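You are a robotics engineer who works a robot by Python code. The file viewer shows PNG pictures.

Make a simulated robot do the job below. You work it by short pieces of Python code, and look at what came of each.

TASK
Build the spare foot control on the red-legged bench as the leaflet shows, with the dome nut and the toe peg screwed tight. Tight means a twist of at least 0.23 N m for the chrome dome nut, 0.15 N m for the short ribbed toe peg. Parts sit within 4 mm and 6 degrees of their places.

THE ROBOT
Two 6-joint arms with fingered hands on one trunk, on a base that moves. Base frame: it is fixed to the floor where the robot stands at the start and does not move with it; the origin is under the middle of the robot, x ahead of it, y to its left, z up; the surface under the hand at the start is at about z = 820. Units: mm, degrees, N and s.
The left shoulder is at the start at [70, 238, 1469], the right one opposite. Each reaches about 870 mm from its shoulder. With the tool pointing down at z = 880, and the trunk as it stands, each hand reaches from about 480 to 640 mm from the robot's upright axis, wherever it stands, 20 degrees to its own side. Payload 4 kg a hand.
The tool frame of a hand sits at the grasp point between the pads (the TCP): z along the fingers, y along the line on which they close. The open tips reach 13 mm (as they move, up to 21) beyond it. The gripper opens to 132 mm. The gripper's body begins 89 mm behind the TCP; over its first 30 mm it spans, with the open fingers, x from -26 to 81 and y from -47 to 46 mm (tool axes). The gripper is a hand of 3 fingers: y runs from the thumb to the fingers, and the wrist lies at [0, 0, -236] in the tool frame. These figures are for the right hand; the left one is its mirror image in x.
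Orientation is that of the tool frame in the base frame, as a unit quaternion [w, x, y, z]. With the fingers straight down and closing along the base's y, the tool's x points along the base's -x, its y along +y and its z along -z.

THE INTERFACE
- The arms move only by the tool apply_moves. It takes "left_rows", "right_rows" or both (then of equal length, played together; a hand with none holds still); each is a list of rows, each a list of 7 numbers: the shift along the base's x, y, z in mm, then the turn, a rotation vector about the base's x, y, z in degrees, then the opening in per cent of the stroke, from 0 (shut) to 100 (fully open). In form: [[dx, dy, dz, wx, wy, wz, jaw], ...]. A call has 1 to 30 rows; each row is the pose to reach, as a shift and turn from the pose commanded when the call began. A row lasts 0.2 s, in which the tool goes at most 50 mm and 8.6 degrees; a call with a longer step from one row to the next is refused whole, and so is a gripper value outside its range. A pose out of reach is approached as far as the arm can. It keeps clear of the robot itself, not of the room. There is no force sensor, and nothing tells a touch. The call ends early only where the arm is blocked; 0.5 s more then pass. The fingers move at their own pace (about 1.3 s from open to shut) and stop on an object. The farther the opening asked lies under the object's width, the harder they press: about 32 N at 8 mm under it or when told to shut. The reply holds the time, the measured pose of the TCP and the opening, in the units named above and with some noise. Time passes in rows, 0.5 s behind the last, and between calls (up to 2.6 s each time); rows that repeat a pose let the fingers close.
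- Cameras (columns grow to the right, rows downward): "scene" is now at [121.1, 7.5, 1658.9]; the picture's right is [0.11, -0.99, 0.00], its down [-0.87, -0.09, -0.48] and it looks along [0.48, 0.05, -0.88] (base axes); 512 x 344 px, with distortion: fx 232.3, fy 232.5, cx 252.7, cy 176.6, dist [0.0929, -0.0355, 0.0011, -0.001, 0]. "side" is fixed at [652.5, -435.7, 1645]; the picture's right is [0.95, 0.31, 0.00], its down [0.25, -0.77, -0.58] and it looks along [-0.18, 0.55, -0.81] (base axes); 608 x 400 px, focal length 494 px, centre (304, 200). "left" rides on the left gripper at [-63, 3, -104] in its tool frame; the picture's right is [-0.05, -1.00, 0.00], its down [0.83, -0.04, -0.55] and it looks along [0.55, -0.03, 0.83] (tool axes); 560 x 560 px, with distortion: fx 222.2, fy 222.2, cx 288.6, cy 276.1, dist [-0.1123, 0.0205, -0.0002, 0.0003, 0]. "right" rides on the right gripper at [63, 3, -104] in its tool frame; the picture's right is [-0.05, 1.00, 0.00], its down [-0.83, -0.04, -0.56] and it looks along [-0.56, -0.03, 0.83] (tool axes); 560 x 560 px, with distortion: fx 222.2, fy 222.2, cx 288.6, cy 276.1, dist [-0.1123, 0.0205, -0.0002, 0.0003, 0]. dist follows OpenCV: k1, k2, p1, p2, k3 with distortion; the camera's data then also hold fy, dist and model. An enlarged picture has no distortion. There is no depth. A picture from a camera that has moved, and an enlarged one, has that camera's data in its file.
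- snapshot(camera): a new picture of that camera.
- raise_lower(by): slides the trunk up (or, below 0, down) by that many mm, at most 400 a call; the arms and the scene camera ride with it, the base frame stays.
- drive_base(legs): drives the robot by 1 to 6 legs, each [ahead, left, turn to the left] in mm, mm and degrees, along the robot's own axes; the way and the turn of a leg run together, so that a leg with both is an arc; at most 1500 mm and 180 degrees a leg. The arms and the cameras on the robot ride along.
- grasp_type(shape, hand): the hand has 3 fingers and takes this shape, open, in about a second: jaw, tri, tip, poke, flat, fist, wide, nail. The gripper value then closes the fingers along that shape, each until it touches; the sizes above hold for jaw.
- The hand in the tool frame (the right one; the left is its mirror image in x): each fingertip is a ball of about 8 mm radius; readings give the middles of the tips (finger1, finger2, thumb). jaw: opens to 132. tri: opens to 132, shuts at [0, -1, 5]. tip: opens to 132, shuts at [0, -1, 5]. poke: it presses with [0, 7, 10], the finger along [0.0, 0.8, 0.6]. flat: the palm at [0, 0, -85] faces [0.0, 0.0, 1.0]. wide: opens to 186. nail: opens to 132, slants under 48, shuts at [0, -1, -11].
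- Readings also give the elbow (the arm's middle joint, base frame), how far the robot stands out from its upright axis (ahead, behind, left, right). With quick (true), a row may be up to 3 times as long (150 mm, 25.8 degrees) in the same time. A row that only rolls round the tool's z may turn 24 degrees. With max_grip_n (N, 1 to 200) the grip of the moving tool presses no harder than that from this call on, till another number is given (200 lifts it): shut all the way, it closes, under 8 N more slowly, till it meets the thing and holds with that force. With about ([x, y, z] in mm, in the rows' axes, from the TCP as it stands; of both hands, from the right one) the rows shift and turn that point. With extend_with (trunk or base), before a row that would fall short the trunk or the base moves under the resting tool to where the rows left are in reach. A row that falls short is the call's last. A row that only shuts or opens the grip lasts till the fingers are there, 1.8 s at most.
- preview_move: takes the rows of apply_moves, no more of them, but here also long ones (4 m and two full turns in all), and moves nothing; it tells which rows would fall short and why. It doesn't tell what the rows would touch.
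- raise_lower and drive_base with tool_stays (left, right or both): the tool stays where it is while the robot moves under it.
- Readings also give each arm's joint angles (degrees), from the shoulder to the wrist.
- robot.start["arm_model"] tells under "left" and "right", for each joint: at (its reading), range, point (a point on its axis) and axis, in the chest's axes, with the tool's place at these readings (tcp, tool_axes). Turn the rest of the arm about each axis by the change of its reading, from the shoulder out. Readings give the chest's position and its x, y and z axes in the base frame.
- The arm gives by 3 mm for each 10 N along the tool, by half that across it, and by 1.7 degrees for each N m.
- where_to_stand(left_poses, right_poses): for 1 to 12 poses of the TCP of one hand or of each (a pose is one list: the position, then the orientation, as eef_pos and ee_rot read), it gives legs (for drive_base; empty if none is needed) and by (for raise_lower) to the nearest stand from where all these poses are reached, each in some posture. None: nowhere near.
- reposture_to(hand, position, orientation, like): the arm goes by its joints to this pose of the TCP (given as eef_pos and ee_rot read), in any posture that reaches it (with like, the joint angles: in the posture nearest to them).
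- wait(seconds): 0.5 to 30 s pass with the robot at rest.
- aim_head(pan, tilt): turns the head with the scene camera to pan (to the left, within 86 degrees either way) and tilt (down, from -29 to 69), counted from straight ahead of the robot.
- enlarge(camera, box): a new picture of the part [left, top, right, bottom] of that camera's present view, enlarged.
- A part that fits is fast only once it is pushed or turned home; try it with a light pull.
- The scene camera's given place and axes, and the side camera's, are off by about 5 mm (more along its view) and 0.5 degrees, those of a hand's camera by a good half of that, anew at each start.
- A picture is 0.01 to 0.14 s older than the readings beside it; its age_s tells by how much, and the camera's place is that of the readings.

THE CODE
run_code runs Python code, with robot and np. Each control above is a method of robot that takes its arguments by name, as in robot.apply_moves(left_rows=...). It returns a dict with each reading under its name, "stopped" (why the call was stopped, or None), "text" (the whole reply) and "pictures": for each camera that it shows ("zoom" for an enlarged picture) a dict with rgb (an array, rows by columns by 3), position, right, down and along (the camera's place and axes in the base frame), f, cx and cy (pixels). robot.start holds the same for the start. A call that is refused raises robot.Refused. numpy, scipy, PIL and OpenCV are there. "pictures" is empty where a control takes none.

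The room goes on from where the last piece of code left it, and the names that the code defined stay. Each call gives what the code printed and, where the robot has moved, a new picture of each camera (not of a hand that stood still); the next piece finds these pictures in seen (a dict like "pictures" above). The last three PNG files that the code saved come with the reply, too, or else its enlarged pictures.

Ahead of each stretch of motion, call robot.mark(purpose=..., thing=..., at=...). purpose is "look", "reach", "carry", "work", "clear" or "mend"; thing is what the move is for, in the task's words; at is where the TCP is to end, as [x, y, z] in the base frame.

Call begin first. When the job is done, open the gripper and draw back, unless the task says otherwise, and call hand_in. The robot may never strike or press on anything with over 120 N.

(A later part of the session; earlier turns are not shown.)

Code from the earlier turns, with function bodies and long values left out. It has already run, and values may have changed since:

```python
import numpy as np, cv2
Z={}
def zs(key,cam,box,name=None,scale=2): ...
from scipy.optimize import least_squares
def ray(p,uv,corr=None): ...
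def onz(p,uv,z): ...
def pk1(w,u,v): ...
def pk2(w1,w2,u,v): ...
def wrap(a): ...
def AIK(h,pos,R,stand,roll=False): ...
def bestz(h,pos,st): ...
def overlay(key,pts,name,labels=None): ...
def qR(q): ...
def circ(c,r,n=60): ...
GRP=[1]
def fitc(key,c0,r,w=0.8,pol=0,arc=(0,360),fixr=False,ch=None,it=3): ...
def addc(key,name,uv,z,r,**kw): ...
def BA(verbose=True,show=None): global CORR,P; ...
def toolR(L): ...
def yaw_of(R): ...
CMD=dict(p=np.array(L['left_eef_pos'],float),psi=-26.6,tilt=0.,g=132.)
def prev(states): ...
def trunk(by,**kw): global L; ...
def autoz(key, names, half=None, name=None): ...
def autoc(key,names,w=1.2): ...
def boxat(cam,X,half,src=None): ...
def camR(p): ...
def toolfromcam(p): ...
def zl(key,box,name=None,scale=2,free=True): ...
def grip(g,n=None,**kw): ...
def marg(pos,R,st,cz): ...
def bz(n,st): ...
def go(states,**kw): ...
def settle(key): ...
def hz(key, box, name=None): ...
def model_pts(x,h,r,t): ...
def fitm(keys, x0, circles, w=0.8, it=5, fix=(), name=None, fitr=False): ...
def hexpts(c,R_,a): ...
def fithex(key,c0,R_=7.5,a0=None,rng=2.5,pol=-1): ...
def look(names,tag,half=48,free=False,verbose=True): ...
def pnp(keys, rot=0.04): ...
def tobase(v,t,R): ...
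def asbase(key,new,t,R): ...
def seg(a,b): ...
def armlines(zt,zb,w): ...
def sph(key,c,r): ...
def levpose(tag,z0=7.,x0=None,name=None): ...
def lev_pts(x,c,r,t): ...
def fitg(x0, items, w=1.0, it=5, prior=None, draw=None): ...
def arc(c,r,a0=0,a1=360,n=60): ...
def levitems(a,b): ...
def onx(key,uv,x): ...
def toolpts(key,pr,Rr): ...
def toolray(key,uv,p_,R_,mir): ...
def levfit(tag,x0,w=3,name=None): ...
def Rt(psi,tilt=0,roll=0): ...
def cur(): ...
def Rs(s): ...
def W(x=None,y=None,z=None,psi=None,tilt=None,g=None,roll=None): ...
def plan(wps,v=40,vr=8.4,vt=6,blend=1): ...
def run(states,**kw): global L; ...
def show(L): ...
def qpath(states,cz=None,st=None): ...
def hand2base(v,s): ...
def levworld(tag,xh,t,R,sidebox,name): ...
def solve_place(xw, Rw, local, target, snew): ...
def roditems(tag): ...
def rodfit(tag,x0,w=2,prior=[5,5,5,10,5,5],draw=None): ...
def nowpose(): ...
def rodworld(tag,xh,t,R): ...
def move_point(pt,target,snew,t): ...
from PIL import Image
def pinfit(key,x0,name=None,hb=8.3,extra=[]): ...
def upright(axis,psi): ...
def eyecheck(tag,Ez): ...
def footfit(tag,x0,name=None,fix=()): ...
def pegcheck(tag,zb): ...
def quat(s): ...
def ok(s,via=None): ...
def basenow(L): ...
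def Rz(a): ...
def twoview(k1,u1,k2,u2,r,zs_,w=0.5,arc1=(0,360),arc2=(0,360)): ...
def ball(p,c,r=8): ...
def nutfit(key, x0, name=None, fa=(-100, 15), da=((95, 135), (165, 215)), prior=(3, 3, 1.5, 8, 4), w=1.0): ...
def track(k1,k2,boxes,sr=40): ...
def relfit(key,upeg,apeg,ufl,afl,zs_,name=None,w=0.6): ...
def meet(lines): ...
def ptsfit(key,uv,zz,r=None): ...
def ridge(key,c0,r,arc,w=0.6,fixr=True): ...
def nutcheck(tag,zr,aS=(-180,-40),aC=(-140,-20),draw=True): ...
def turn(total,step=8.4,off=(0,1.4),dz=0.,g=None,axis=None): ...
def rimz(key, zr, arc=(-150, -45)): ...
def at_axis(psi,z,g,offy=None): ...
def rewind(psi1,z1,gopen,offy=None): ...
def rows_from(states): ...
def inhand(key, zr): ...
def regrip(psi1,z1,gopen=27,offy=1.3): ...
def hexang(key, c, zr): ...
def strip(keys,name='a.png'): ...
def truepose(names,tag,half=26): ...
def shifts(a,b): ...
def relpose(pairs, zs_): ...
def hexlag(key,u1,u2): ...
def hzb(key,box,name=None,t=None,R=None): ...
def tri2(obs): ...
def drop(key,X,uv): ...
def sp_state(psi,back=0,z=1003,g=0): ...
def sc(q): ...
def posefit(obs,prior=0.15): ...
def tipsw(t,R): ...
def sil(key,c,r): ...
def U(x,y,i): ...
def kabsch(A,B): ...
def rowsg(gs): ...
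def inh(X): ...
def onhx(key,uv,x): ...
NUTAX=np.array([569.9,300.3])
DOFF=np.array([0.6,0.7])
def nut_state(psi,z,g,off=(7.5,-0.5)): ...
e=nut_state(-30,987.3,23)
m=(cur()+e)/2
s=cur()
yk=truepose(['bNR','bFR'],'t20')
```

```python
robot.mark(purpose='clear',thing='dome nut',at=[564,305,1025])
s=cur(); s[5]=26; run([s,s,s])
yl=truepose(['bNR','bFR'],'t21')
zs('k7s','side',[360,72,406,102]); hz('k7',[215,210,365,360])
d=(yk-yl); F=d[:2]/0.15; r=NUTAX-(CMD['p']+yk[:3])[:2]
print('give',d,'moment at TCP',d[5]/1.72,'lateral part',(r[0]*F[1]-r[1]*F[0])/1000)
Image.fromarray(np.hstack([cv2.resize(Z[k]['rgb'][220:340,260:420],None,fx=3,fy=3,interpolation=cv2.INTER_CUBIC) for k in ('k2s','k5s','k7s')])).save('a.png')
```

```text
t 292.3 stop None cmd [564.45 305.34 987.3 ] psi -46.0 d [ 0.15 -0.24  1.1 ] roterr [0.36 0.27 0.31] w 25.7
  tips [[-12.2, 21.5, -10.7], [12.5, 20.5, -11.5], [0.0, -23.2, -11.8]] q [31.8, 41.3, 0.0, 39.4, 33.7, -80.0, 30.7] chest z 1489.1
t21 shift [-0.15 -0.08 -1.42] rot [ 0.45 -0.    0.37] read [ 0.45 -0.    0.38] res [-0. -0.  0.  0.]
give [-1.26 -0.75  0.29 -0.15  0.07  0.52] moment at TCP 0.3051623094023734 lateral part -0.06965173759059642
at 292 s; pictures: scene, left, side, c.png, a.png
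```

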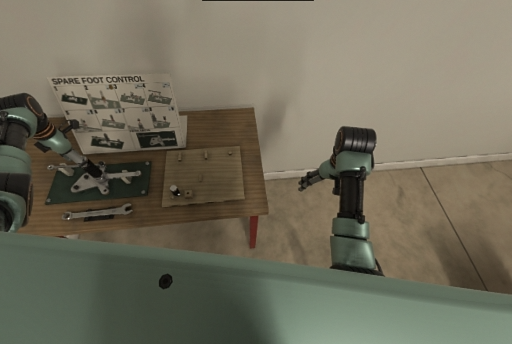

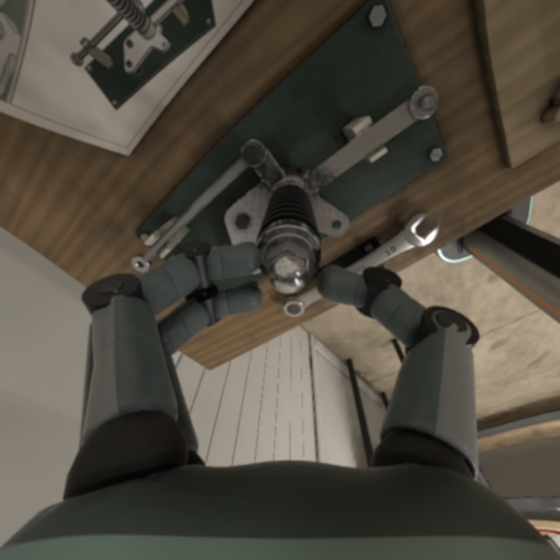

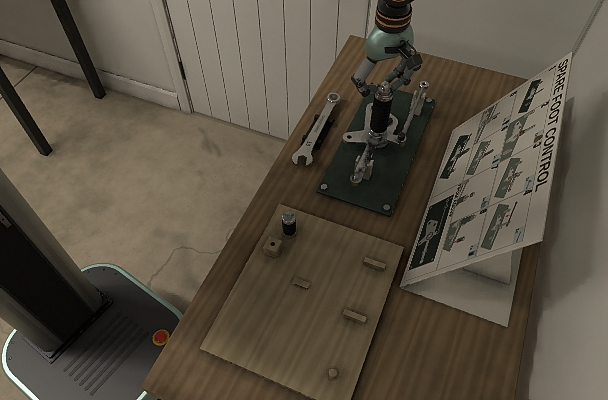

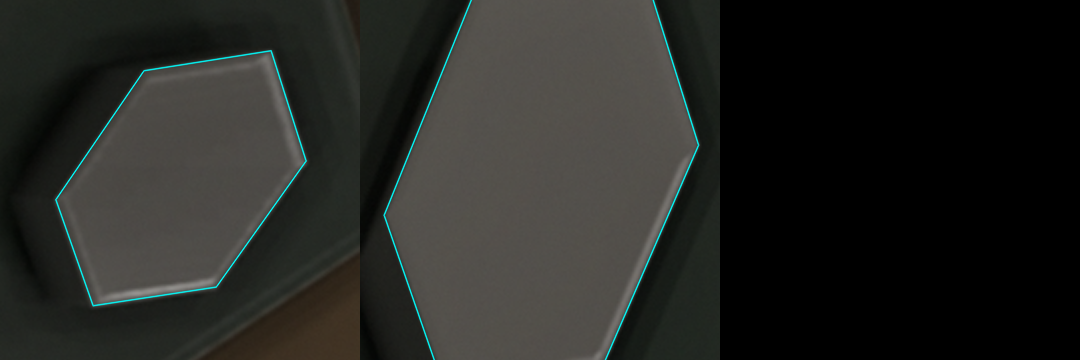

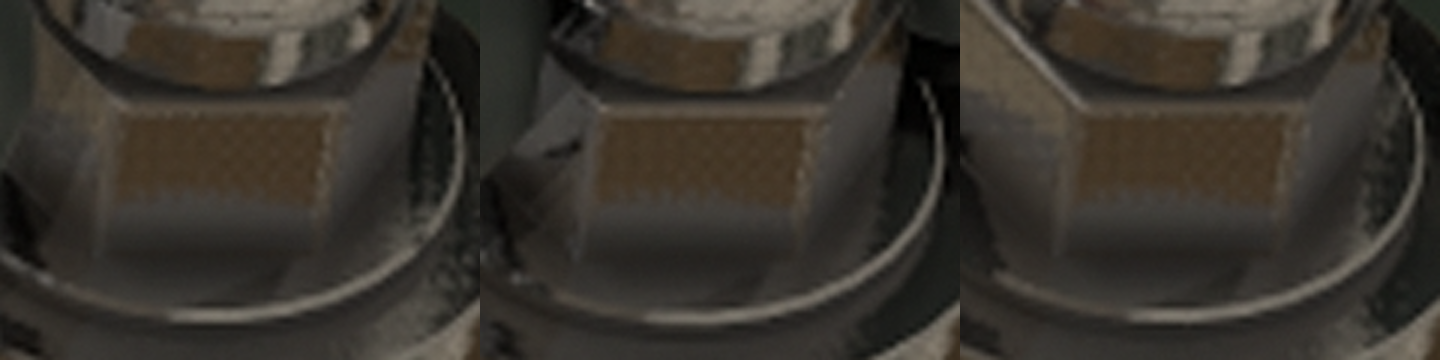

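```python
sts=plan([W(565,303,1024,roll=0),W(530,200,1015,-18),W(470,45,945,16),W(463.3,32.6,930,20)],v=[16,45,45,18],blend=1.3)
print(len(sts)); print(np.round(qpath(list(sts[::3])+[np.array([464,33,866,20,0,36,0.])]),0))
go(sts[:3]); robot.mark(purpose='reach',thing='short ribbed toe peg',at=[464,33,866]); go(sts[3:])
L=robot.grasp_type(shape='jaw',hand='left'); CMD['g']=132; GRP[0]+=1; show(L)
hz('p1',[235,170,345,280],'a.png')
```

```text
13
[[ 32.  42.   0.  39.  34. -80.  30.  14.]
 [ 26.  43.   0.  54.  38. -88.  44.  27.]
 [ 16.  38.   0.  74.  36. -93.  82.  22.]
 [ 10.  23.   0.  82.  23. -94. 112.  21.]
 [  9.  15.   0.  82.  15. -91. 125.  24.]
 [ 11.  12.   0.  68.  12. -79. 123.  35.]]
t 293.5 stop None cmd [ 563.78  299.85 1019.53] psi -45.1 d [-1.18 -0.75  0.37] roterr [ 0.41  0.37 -0.21] w 25.7
  tips [[-12.2, 21.5, -10.7], [12.5, 20.5, -11.5], [0.0, -23.2, -11.8]] q [29.7, 43.4, 0.0, 47.5, 36.2, -86.4, 34.4] chest z 1489.1
t 296.5 stop None cmd [463.3  32.6 930. ] psi 20.0 d [ 1.3 -1.6 -0.3] roterr [0.21 0.15 0.28] w 25.7
  tips [[-12.2, 21.5, -10.7], [12.5, 20.5, -11.5], [0.0, -23.2, -11.8]] q [9.1, 14.5, 0.0, 82.3, 14.1, -91.7, 125.6] chest z 1489.1
t 297.4 stop None cmd [463.3  32.6 930. ] psi 20.0 d [ 1.2 -1.4 -0.4] roterr [0.32 0.17 0.28] w 129.8
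  tips [[-12.5, 70.1, 6.2], [11.5, 70.2, 5.8], [0.2, -74.5, 4.3]] q [9.1, 14.6, 0.0, 82.3, 14.1, -91.7, 125.6] chest z 1489.1
at 297 s; pictures: scene, left, side, a.png
```

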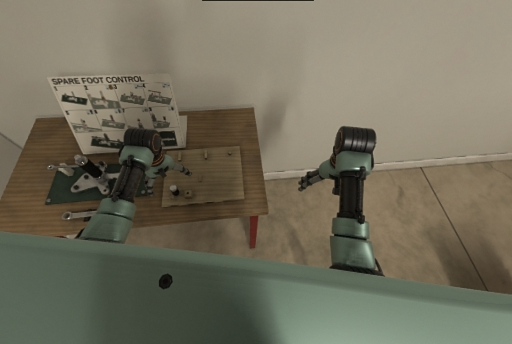

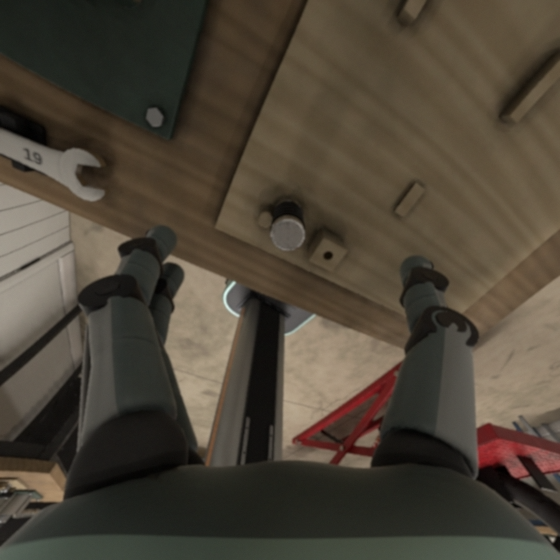

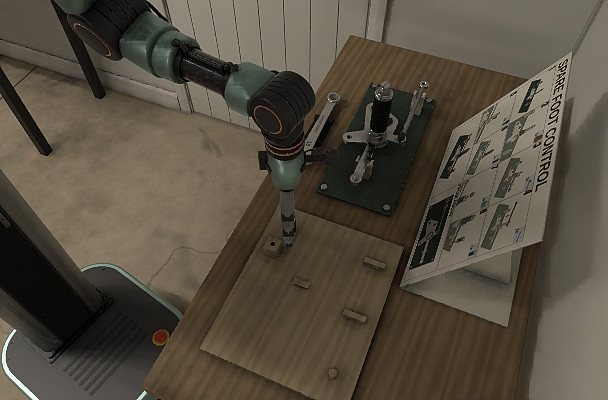

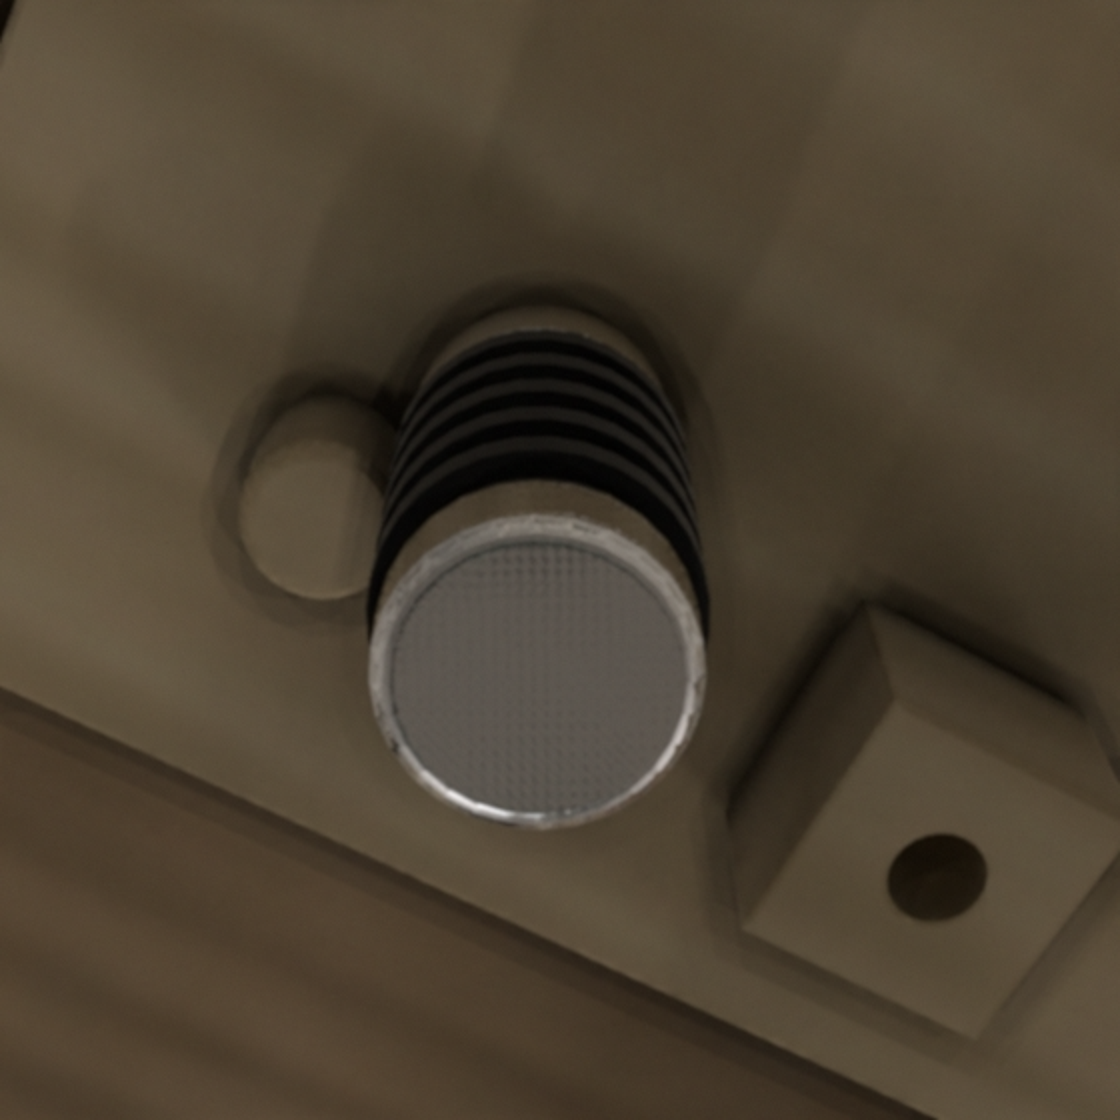

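```python
ym=truepose(['bNR'],'t22')
tP=CMD['p']+ym[:3]; print(tP)
for zt in (-42.5,-41.5,-40.5):
    X=np.array([onz(Z['p1'],u,zt) for u in [(390,672),(689,672),(540,541),(540,812),(430,580),(650,580),(437,778),(645,778)]])
    so=least_squares(lambda x:np.hypot(X[:,0]-x[0],X[:,1]-x[1])-x[2],[0,0,11]); print(zt,so.x,np.round(so.fun,2))
print('foot front',onz(Z['p1'],(545,305),-96.7))
go(plan([W(463.0,32.2,895,g=42),W(z=880,g=38)],v=[12,9],blend=0.6))
hz('p2',[220,200,360,340],'a.png'); zs('p2c','scene',[155,170,205,204],'b.png')
```

```text
t22 shift [-0.27 -1.05 -0.52] rot [ 0.52  0.06 -0.22] read [0.53 0.06 0.3 ] res [0. 0.]
[463.03  31.55 929.48]
-42.5 [-0.68 -0.08 10.6 ] [ 0.07 -0.   -0.27 -0.27  0.12  0.11  0.07  0.18]
-41.5 [-0.24 -0.06 10.53] [ 0.07 -0.   -0.27 -0.27  0.12  0.11  0.06  0.18]
-40.5 [ 0.19 -0.03 10.45] [ 0.07 -0.   -0.27 -0.27  0.12  0.11  0.06  0.18]
foot front [ 11.55  -0.13 -96.7 ]
t 299.1 stop None cmd [463.   32.2 880. ] psi 20.0 d [ 1.2 -0.9  0.6] roterr [0.32 0.17 0.28] w 48.4
  tips [[-11.9, 29.4, 4.7], [11.6, 29.1, 5.4], [1.0, -37.2, 3.8]] q [10.5, 12.6, 0.0, 71.8, 12.3, -82.7, 123.6] chest z 1489.1
at 299 s; pictures: scene, left, side, c.png, a.png, b.png
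```

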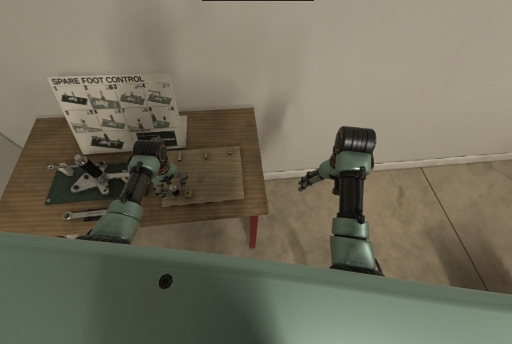

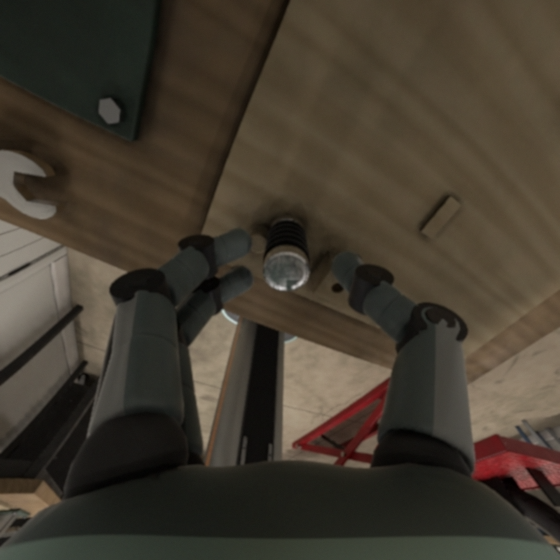

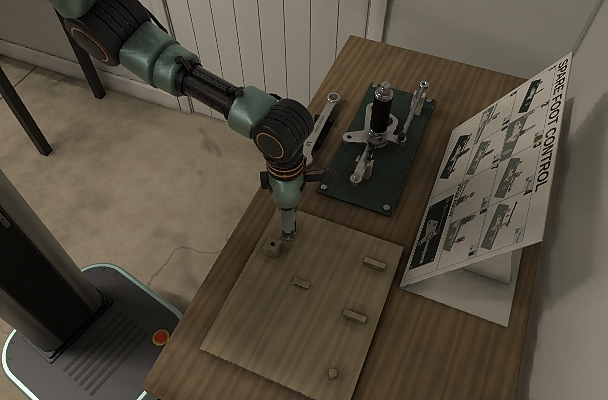

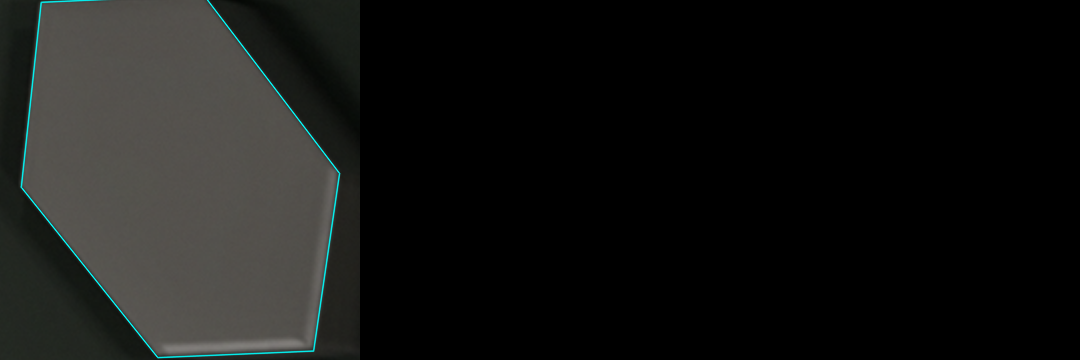

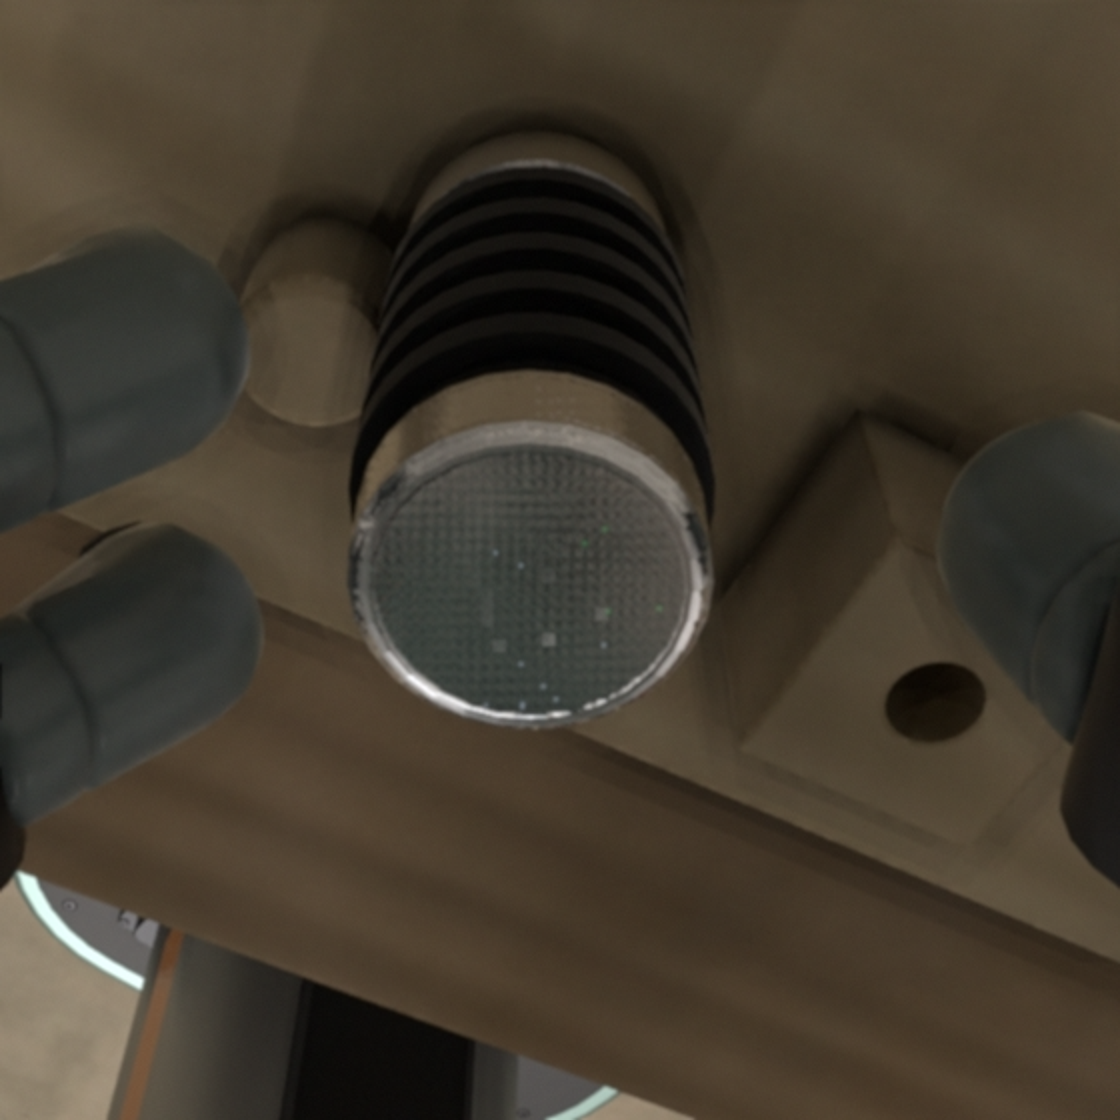

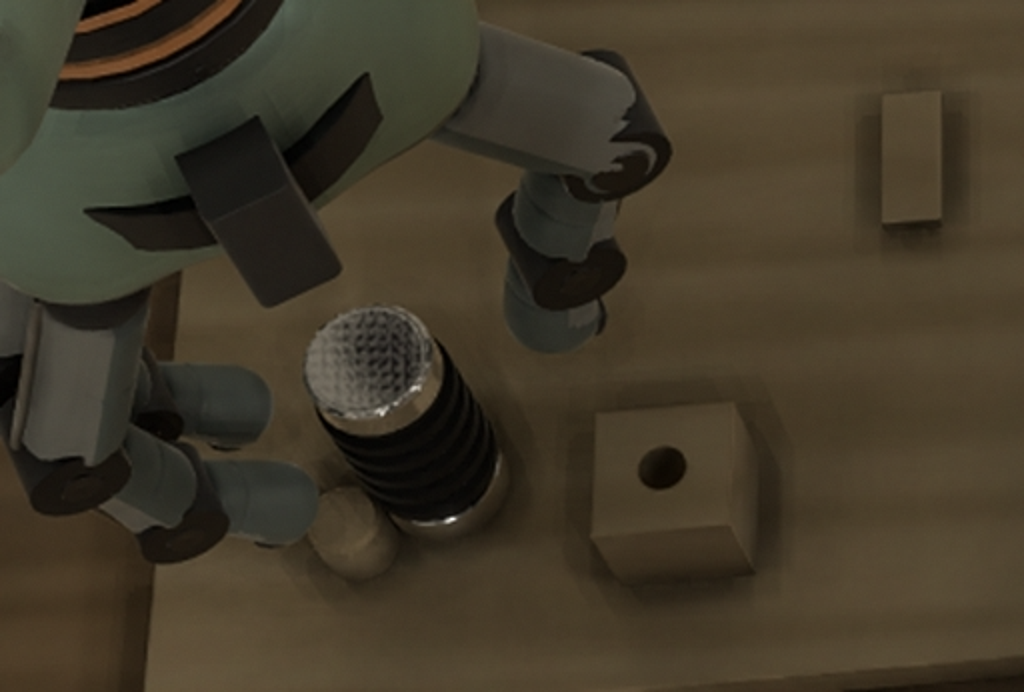

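```python
def circfit(key,uvs,zt,r=None):
    X=np.array([onz(Z[key],u,zt) for u in uvs])
    so=least_squares(lambda x:np.hypot(X[:,0]-x[0],X[:,1]-x[1])-(r or x[2]),[*X.mean(0)[:2],11]); return so.x,np.abs(so.fun).max()
for zt in (6.5,7.5,8.5): print(zt,circfit('p2',[(370,583),(690,583),(532,446),(532,712),(415,490),(645,490),(420,680),(643,680)],zt))
print('foot front',onz(Z['p2'],(537,130),-47.5))
A=np.zeros((3,3));b=np.zeros(3)
for k,u,dz in (('p1',(320,520),49.5),('p2',(312,352),0)):
    C,d=ray(Z[k],u); C=C+[0,0,dz]; M=np.eye(3)-np.outer(d,d); A+=M; b+=M@C
print('stub top',np.linalg.solve(A,b))
```

```text
6.5 (array([-0.34,  1.  , 10.56]), np.float64(0.27974508149711497))
7.5 (array([ 0.31,  1.03, 10.45]), np.float64(0.2768343559890063))
8.5 (array([ 0.96,  1.05, 10.34]), np.float64(0.2739236211486471))
foot front [ 12.49   1.15 -47.5 ]
stub top [ -5.67  19.81 -38.48]
at 299 s; pictures: none, as the robot has not moved
```

```python
go(plan([W(463.2,32.0,865.5,g=32)],v=6,blend=0.4))
hz('p3',[220,200,360,340])
run(rowsg([14,14,14]))
hz('p4',[220,200,360,340],'a.png'); zs('p4c','scene',[155,170,205,204],'b.png')
Image.fromarray(np.hstack([Z['p3']['rgb'],Z['p4']['rgb']])).save('c.png')
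```

```text
t 300.5 stop None cmd [463.2  32.  865.5] psi 20.0 d [ 1.1 -0.5 -0.3] roterr [0.21 0.15 0.28] w 33.1
  tips [[-11.7, 24.6, 4.5], [12.3, 24.0, 5.0], [-0.1, -25.9, 4.4]] q [11.3, 12.1, 0.0, 68.1, 11.8, -79.8, 123.0] chest z 1489.1
t 301.8 stop None cmd [463.2  32.  865.5] psi 20.0 d [ 1.3 -0.8 -0.5] roterr [0.21 0.15 0.28] w 19.2
  tips [[-12.4, 17.0, 5.1], [12.4, 17.0, 3.7], [-0.1, -15.8, 3.4]] q [11.2, 12.1, 0.0, 68.1, 11.9, -79.8, 123.0] chest z 1489.1
at 302 s; pictures: scene, left, side, a.png, b.png, c.png
```

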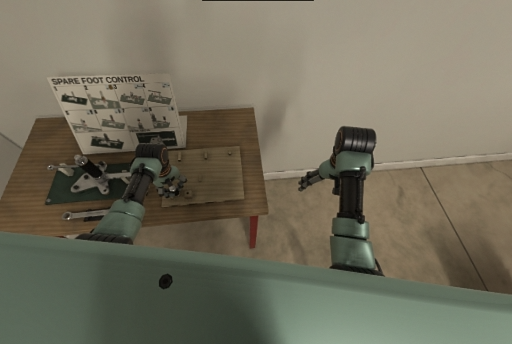

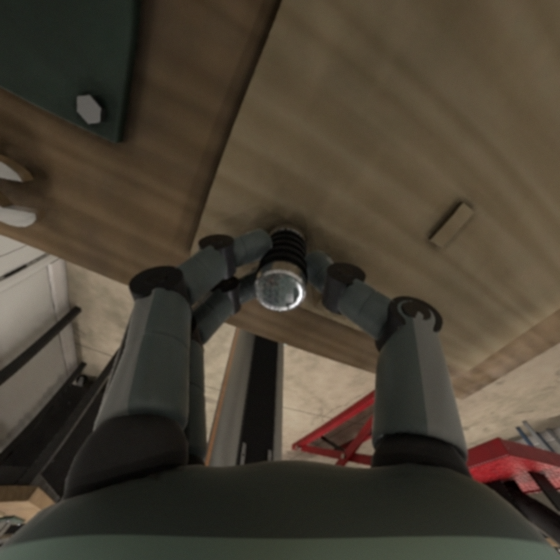

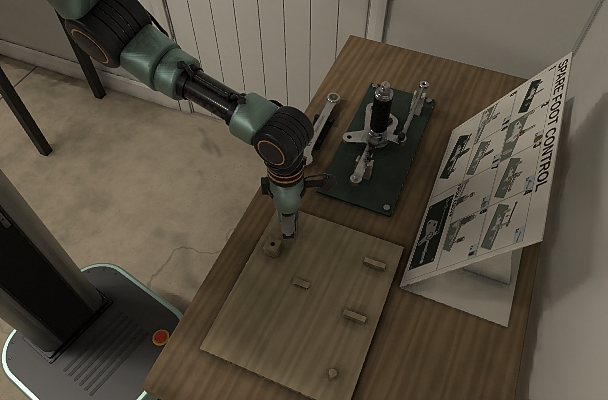

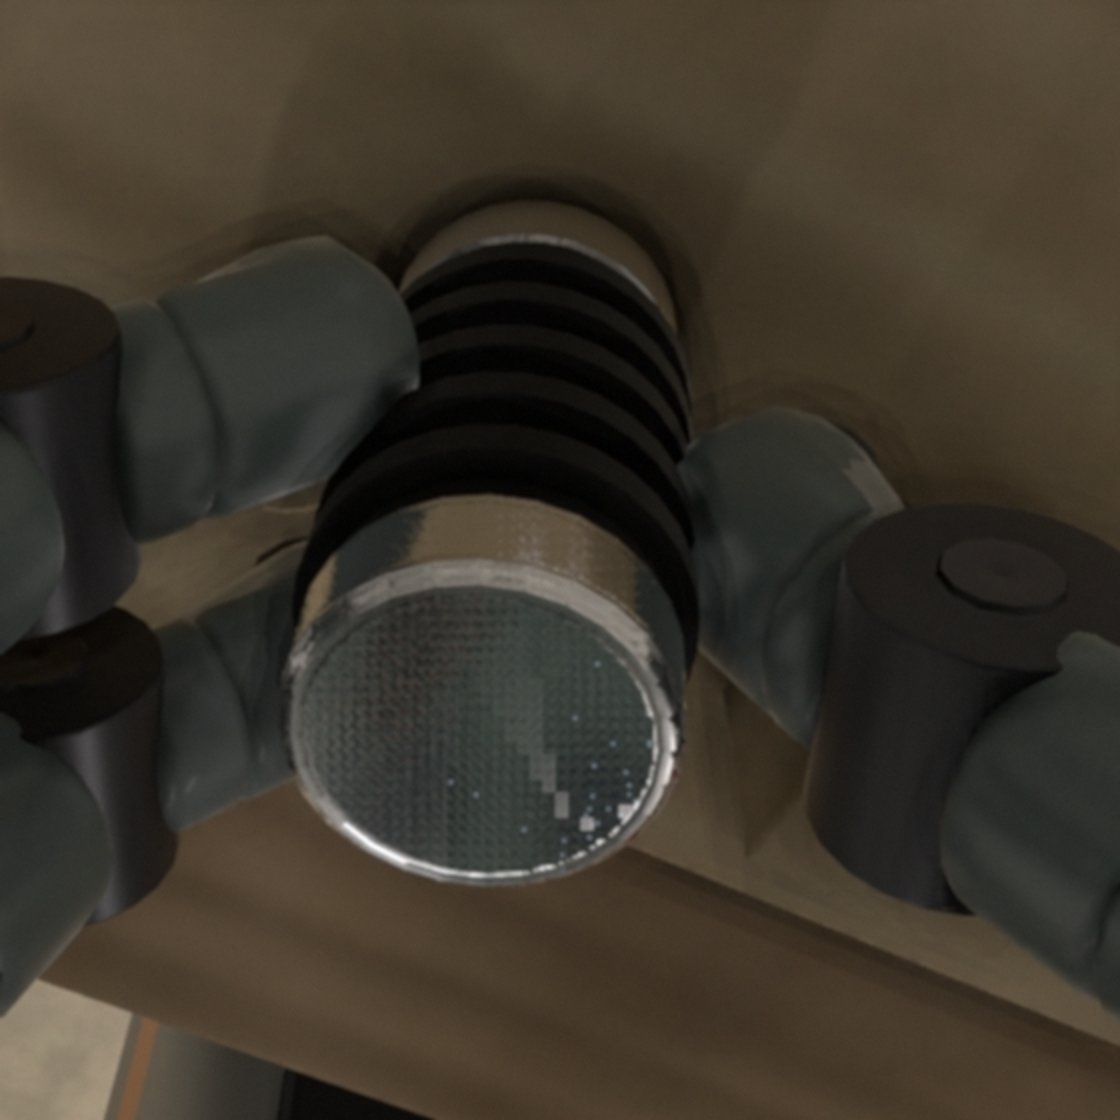

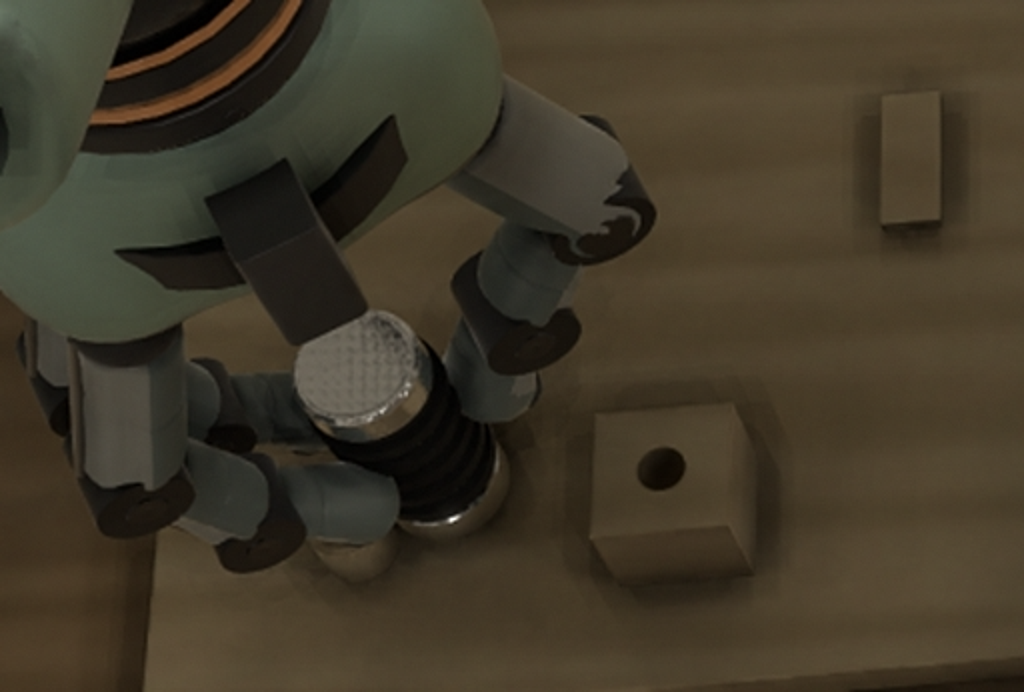

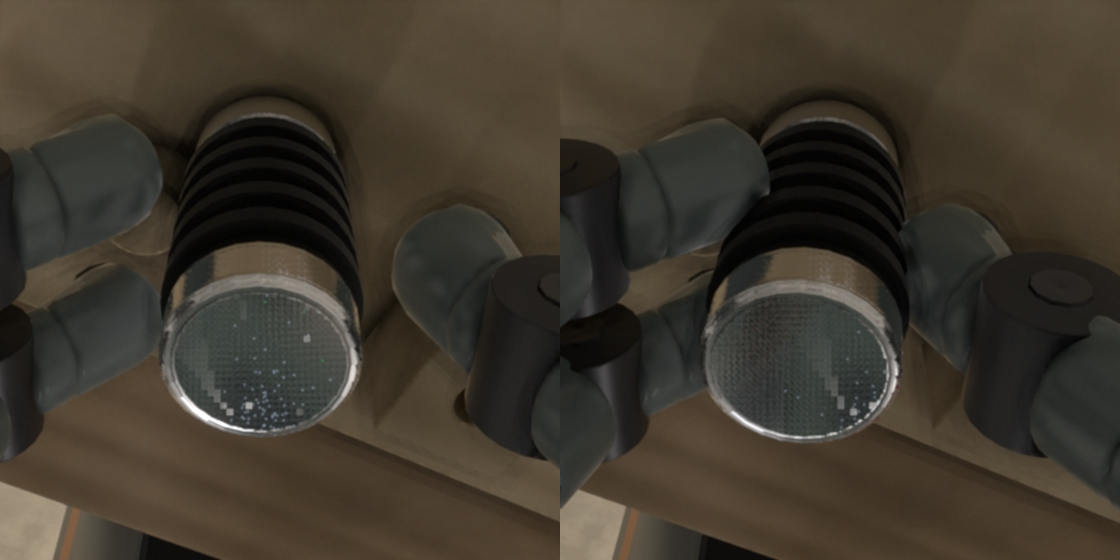

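```python
x3=np.r_[circfit('p3',[(348,718),(703,718),(526,578),(526,855),(400,620),(650,620),(400,815),(650,815)],22.0)[0]]; print(x3)
c=np.array([x3[0],x3[1],22.0])
for nm,u in dict(caplow=(528,485),ringtop=(535,228),foot=(535,193),capedge=(527,553)).items():
    for r_ in (12.0,12.3): 
        v=onx('p3',u,c[0]+r_); print(nm,r_,v[2]-22)
robot.mark(purpose='carry',thing='short ribbed toe peg',at=[557.5,165.5,928])
go(plan([W(z=885)],v=7,blend=0.5))
hz('p5',[220,200,360,340],'a.png')
```

```text
[ 0.21  1.28 10.26]
caplow 12.0 -7.2090302901781484
caplow 12.3 -6.683588271911418
ringtop 12.0 -47.18169380835053
ringtop 12.3 -46.41708102119068
foot 12.0 -54.74792466420885
foot 12.3 -53.938040406695364
capedge 12.0 0.2548719401148105
capedge 12.3 0.7356547568612086
t 303.1 stop None cmd [463.2  32.  885. ] psi 20.0 d [-0.2  0.7 -0.1] roterr [0.32 0.17 0.28] w 18.3
  tips [[-12.4, 17.0, 5.1], [12.0, 15.7, 4.3], [-0.1, -15.8, 3.4]] q [10.2, 12.9, 0.0, 72.9, 12.5, -83.5, 123.8] chest z 1489.1
at 303 s; pictures: scene, left, side, a.png
```

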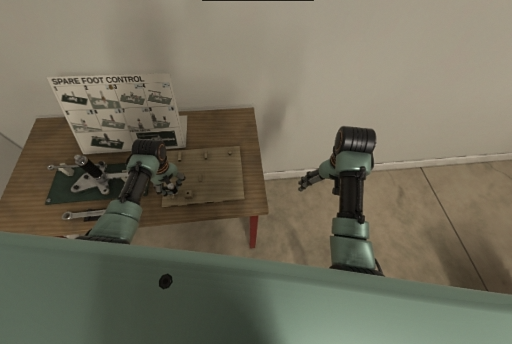

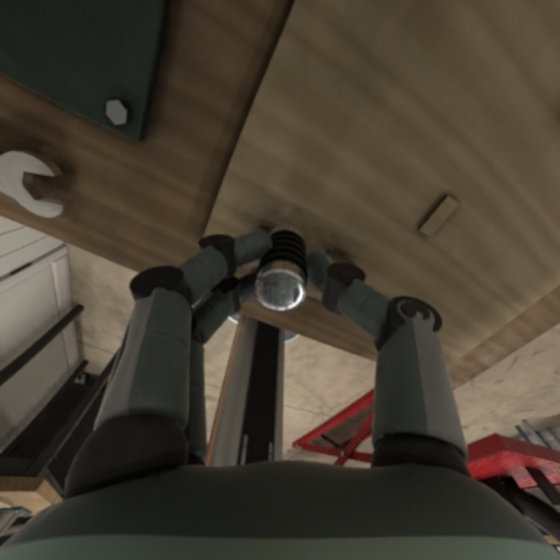

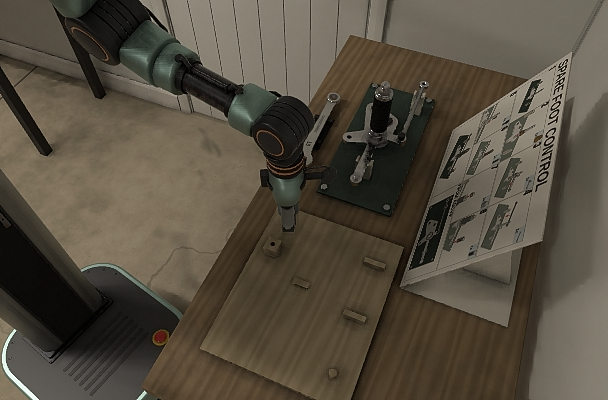

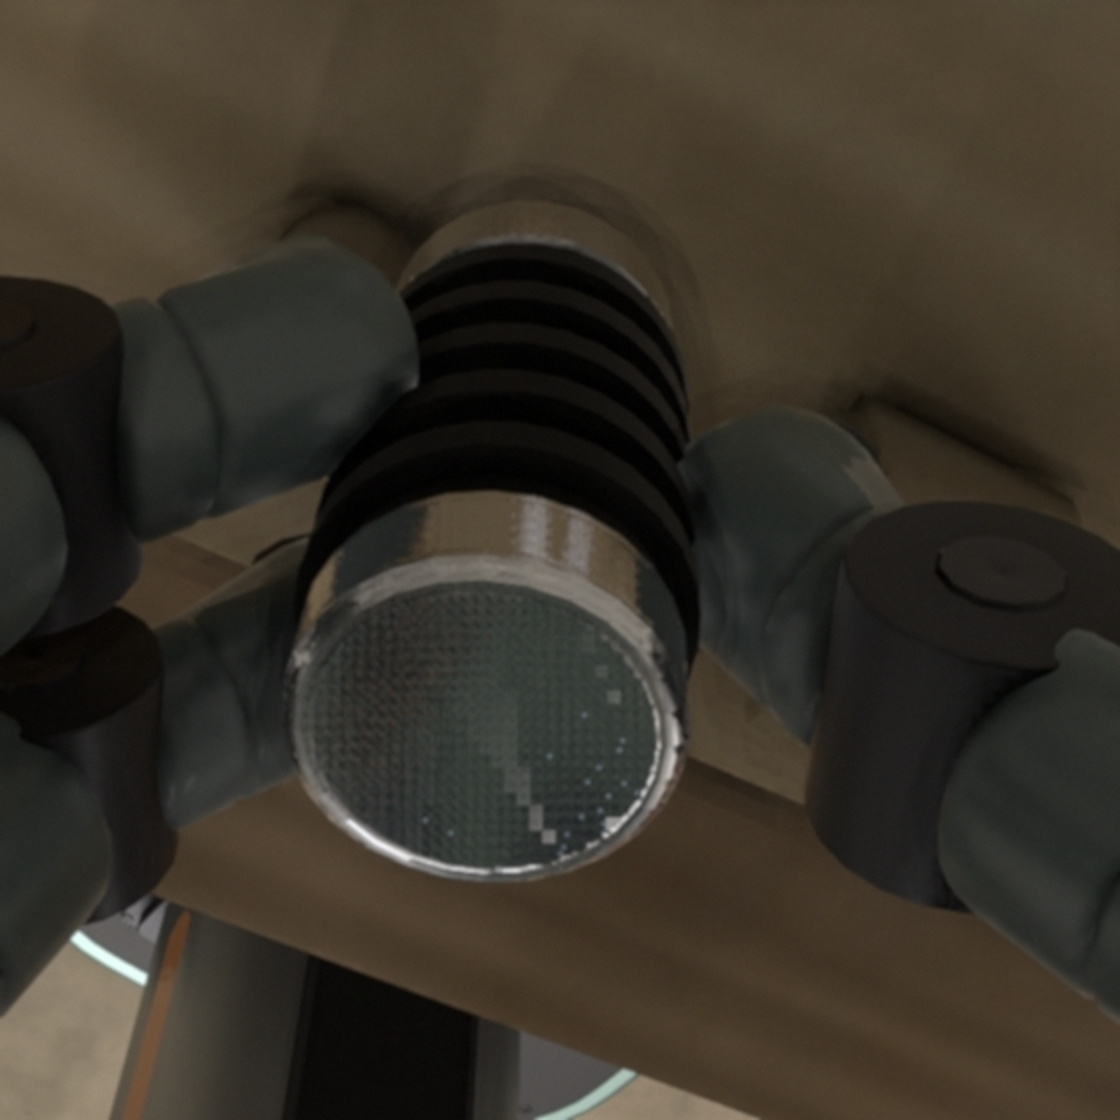

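```python
TC=[(-7.2,12.0,-65,65,-1),(-47.2,12.0,-45,60,1),(-1.0,11.8,120,240,-1),(0,10.35,-70,70,1)]
xa,e=fitm('p3',[0.2,1.28,22,0,0],TC,w=0.7,it=6,fix=(2,),name='b.png'); print('upright ref',xa,e)
xb,e=fitm('p5',[0.1,3.3,22,-2.5,0],TC,w=1.0,it=6,fix=(2,),name='a.png'); print('held',xb,e)
xc,e=fitm('p5',xb,TC,w=0.6,it=6); print('held free z',xc,e)
xd,e=fitm('p3',xa,TC,w=0.6,it=6); print('ref free z',xd,e)
```

```text
upright ref [ 0.31  1.5  22.   -0.26  0.77] 0.033533304243617695
held [-0.28  3.65 22.   -2.33  0.88] 0.06601299544535252
held free z [ 0.24  3.64 22.86 -2.35  1.05] 0.046611976755232785
ref free z [ 0.46  1.49 22.25 -0.31  0.83] 0.04584164164579574
at 303 s; pictures: b.png, a.png
```

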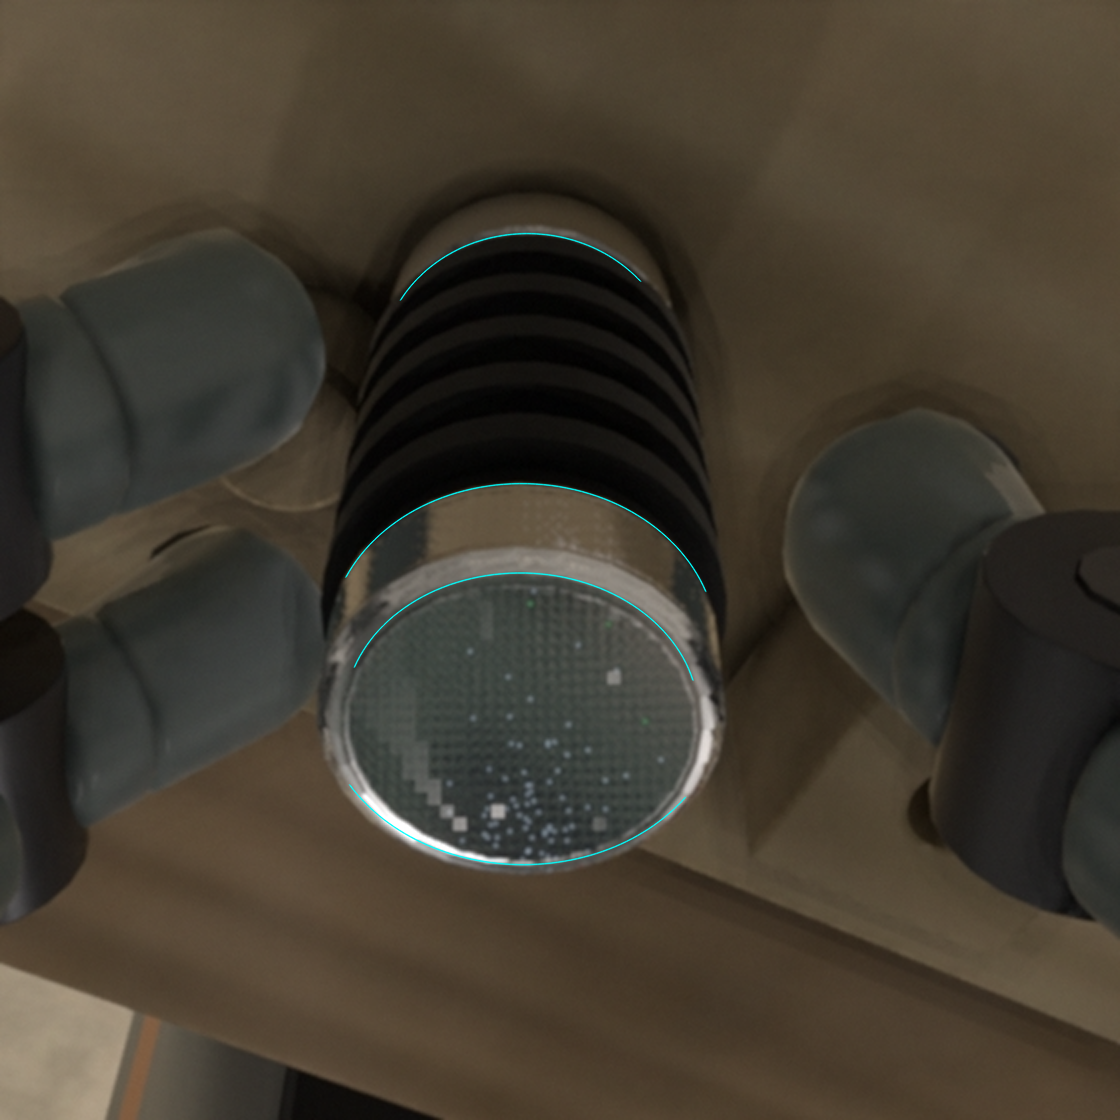

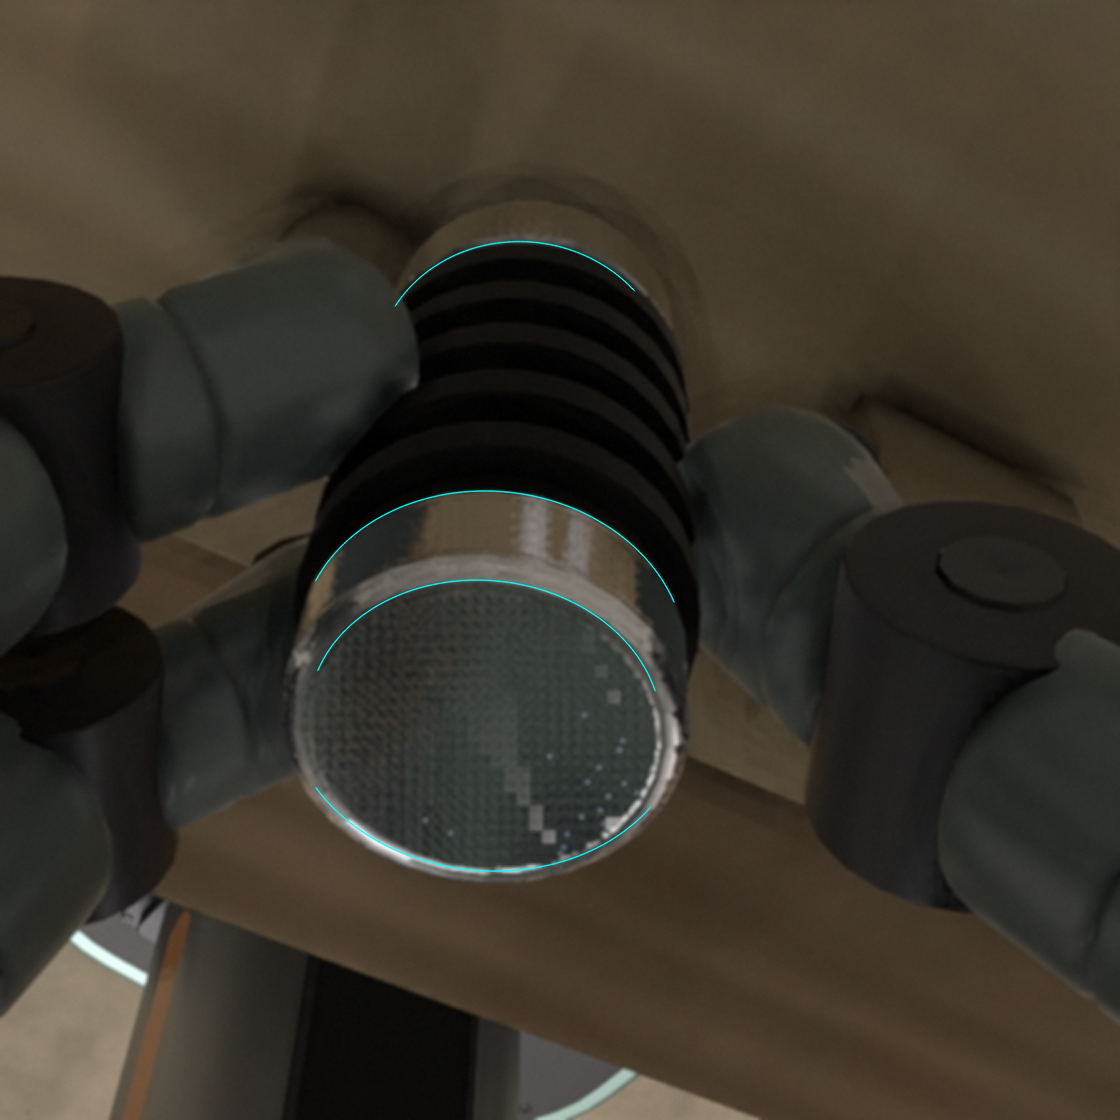

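```python
TB=np.array([-0.1,1.35,-32.4]); TAX=np.array([0.002,np.sin(np.radians(2.3)),1.])
sts=plan([W(470,42,915,28),W(535,135,936,62,roll=2.3),W(546.5,146,935,68)],v=[22,30,10],blend=1.2)
print(len(sts)); print(np.round(qpath(list(sts[::3])+[np.array([558,166,922,68,0,14,2.3]),np.array([558,166,912,-235,0,14,0])]),0))
go(sts)
yn=truepose(['bNR','bFR'],'t23')
src=robot.snapshot(camera='left')['pictures']['left']
hz('s1',boxat('left',P['stud'],45,src),'a.png'); zs('s1s','side',boxat('side',P['stud'],20),'b.png'); hz('p6',[220,200,360,340])
xb,e=fitm('p6',xc,TC,w=0.8,it=6); print(xb,e)
```

```text
9
[[  10.   14.    0.   74.   13.  -84.  126.   31.]
 [  14.   20.    0.   71.   19.  -88.  143.   27.]
 [  23.   25.    0.   57.   22.  -85.  157.   15.]
 [  31.   26.    0.   41.   22.  -78.  156.   16.]
 [  30.   26.    0.   41.   24.  -75. -148.   16.]]
t 305.2 stop None cmd [546.5 146.  935. ] psi 68.0 d [-0.1 -1.2 -1. ] roterr [-0.11  0.45 -0.11] w 18.1
  tips [[-12.4, 17.0, 5.1], [12.0, 15.7, 4.3], [-0.1, -16.3, 4.4]] q [26.5, 25.6, 0.0, 52.3, 22.2, -84.4, 159.8] chest z 1489.9
t23 shift [-0.09 -0.66 -2.59] rot [ 0.17  0.57 -0.07] read [0.17 0.57 0.01] res [ 0. -0. -0.  0.]
[ 0.82  3.37 23.89 -2.25  1.18] 0.036085247985514116
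at 305 s; pictures: scene, left, side, c.png, a.png, b.png
```

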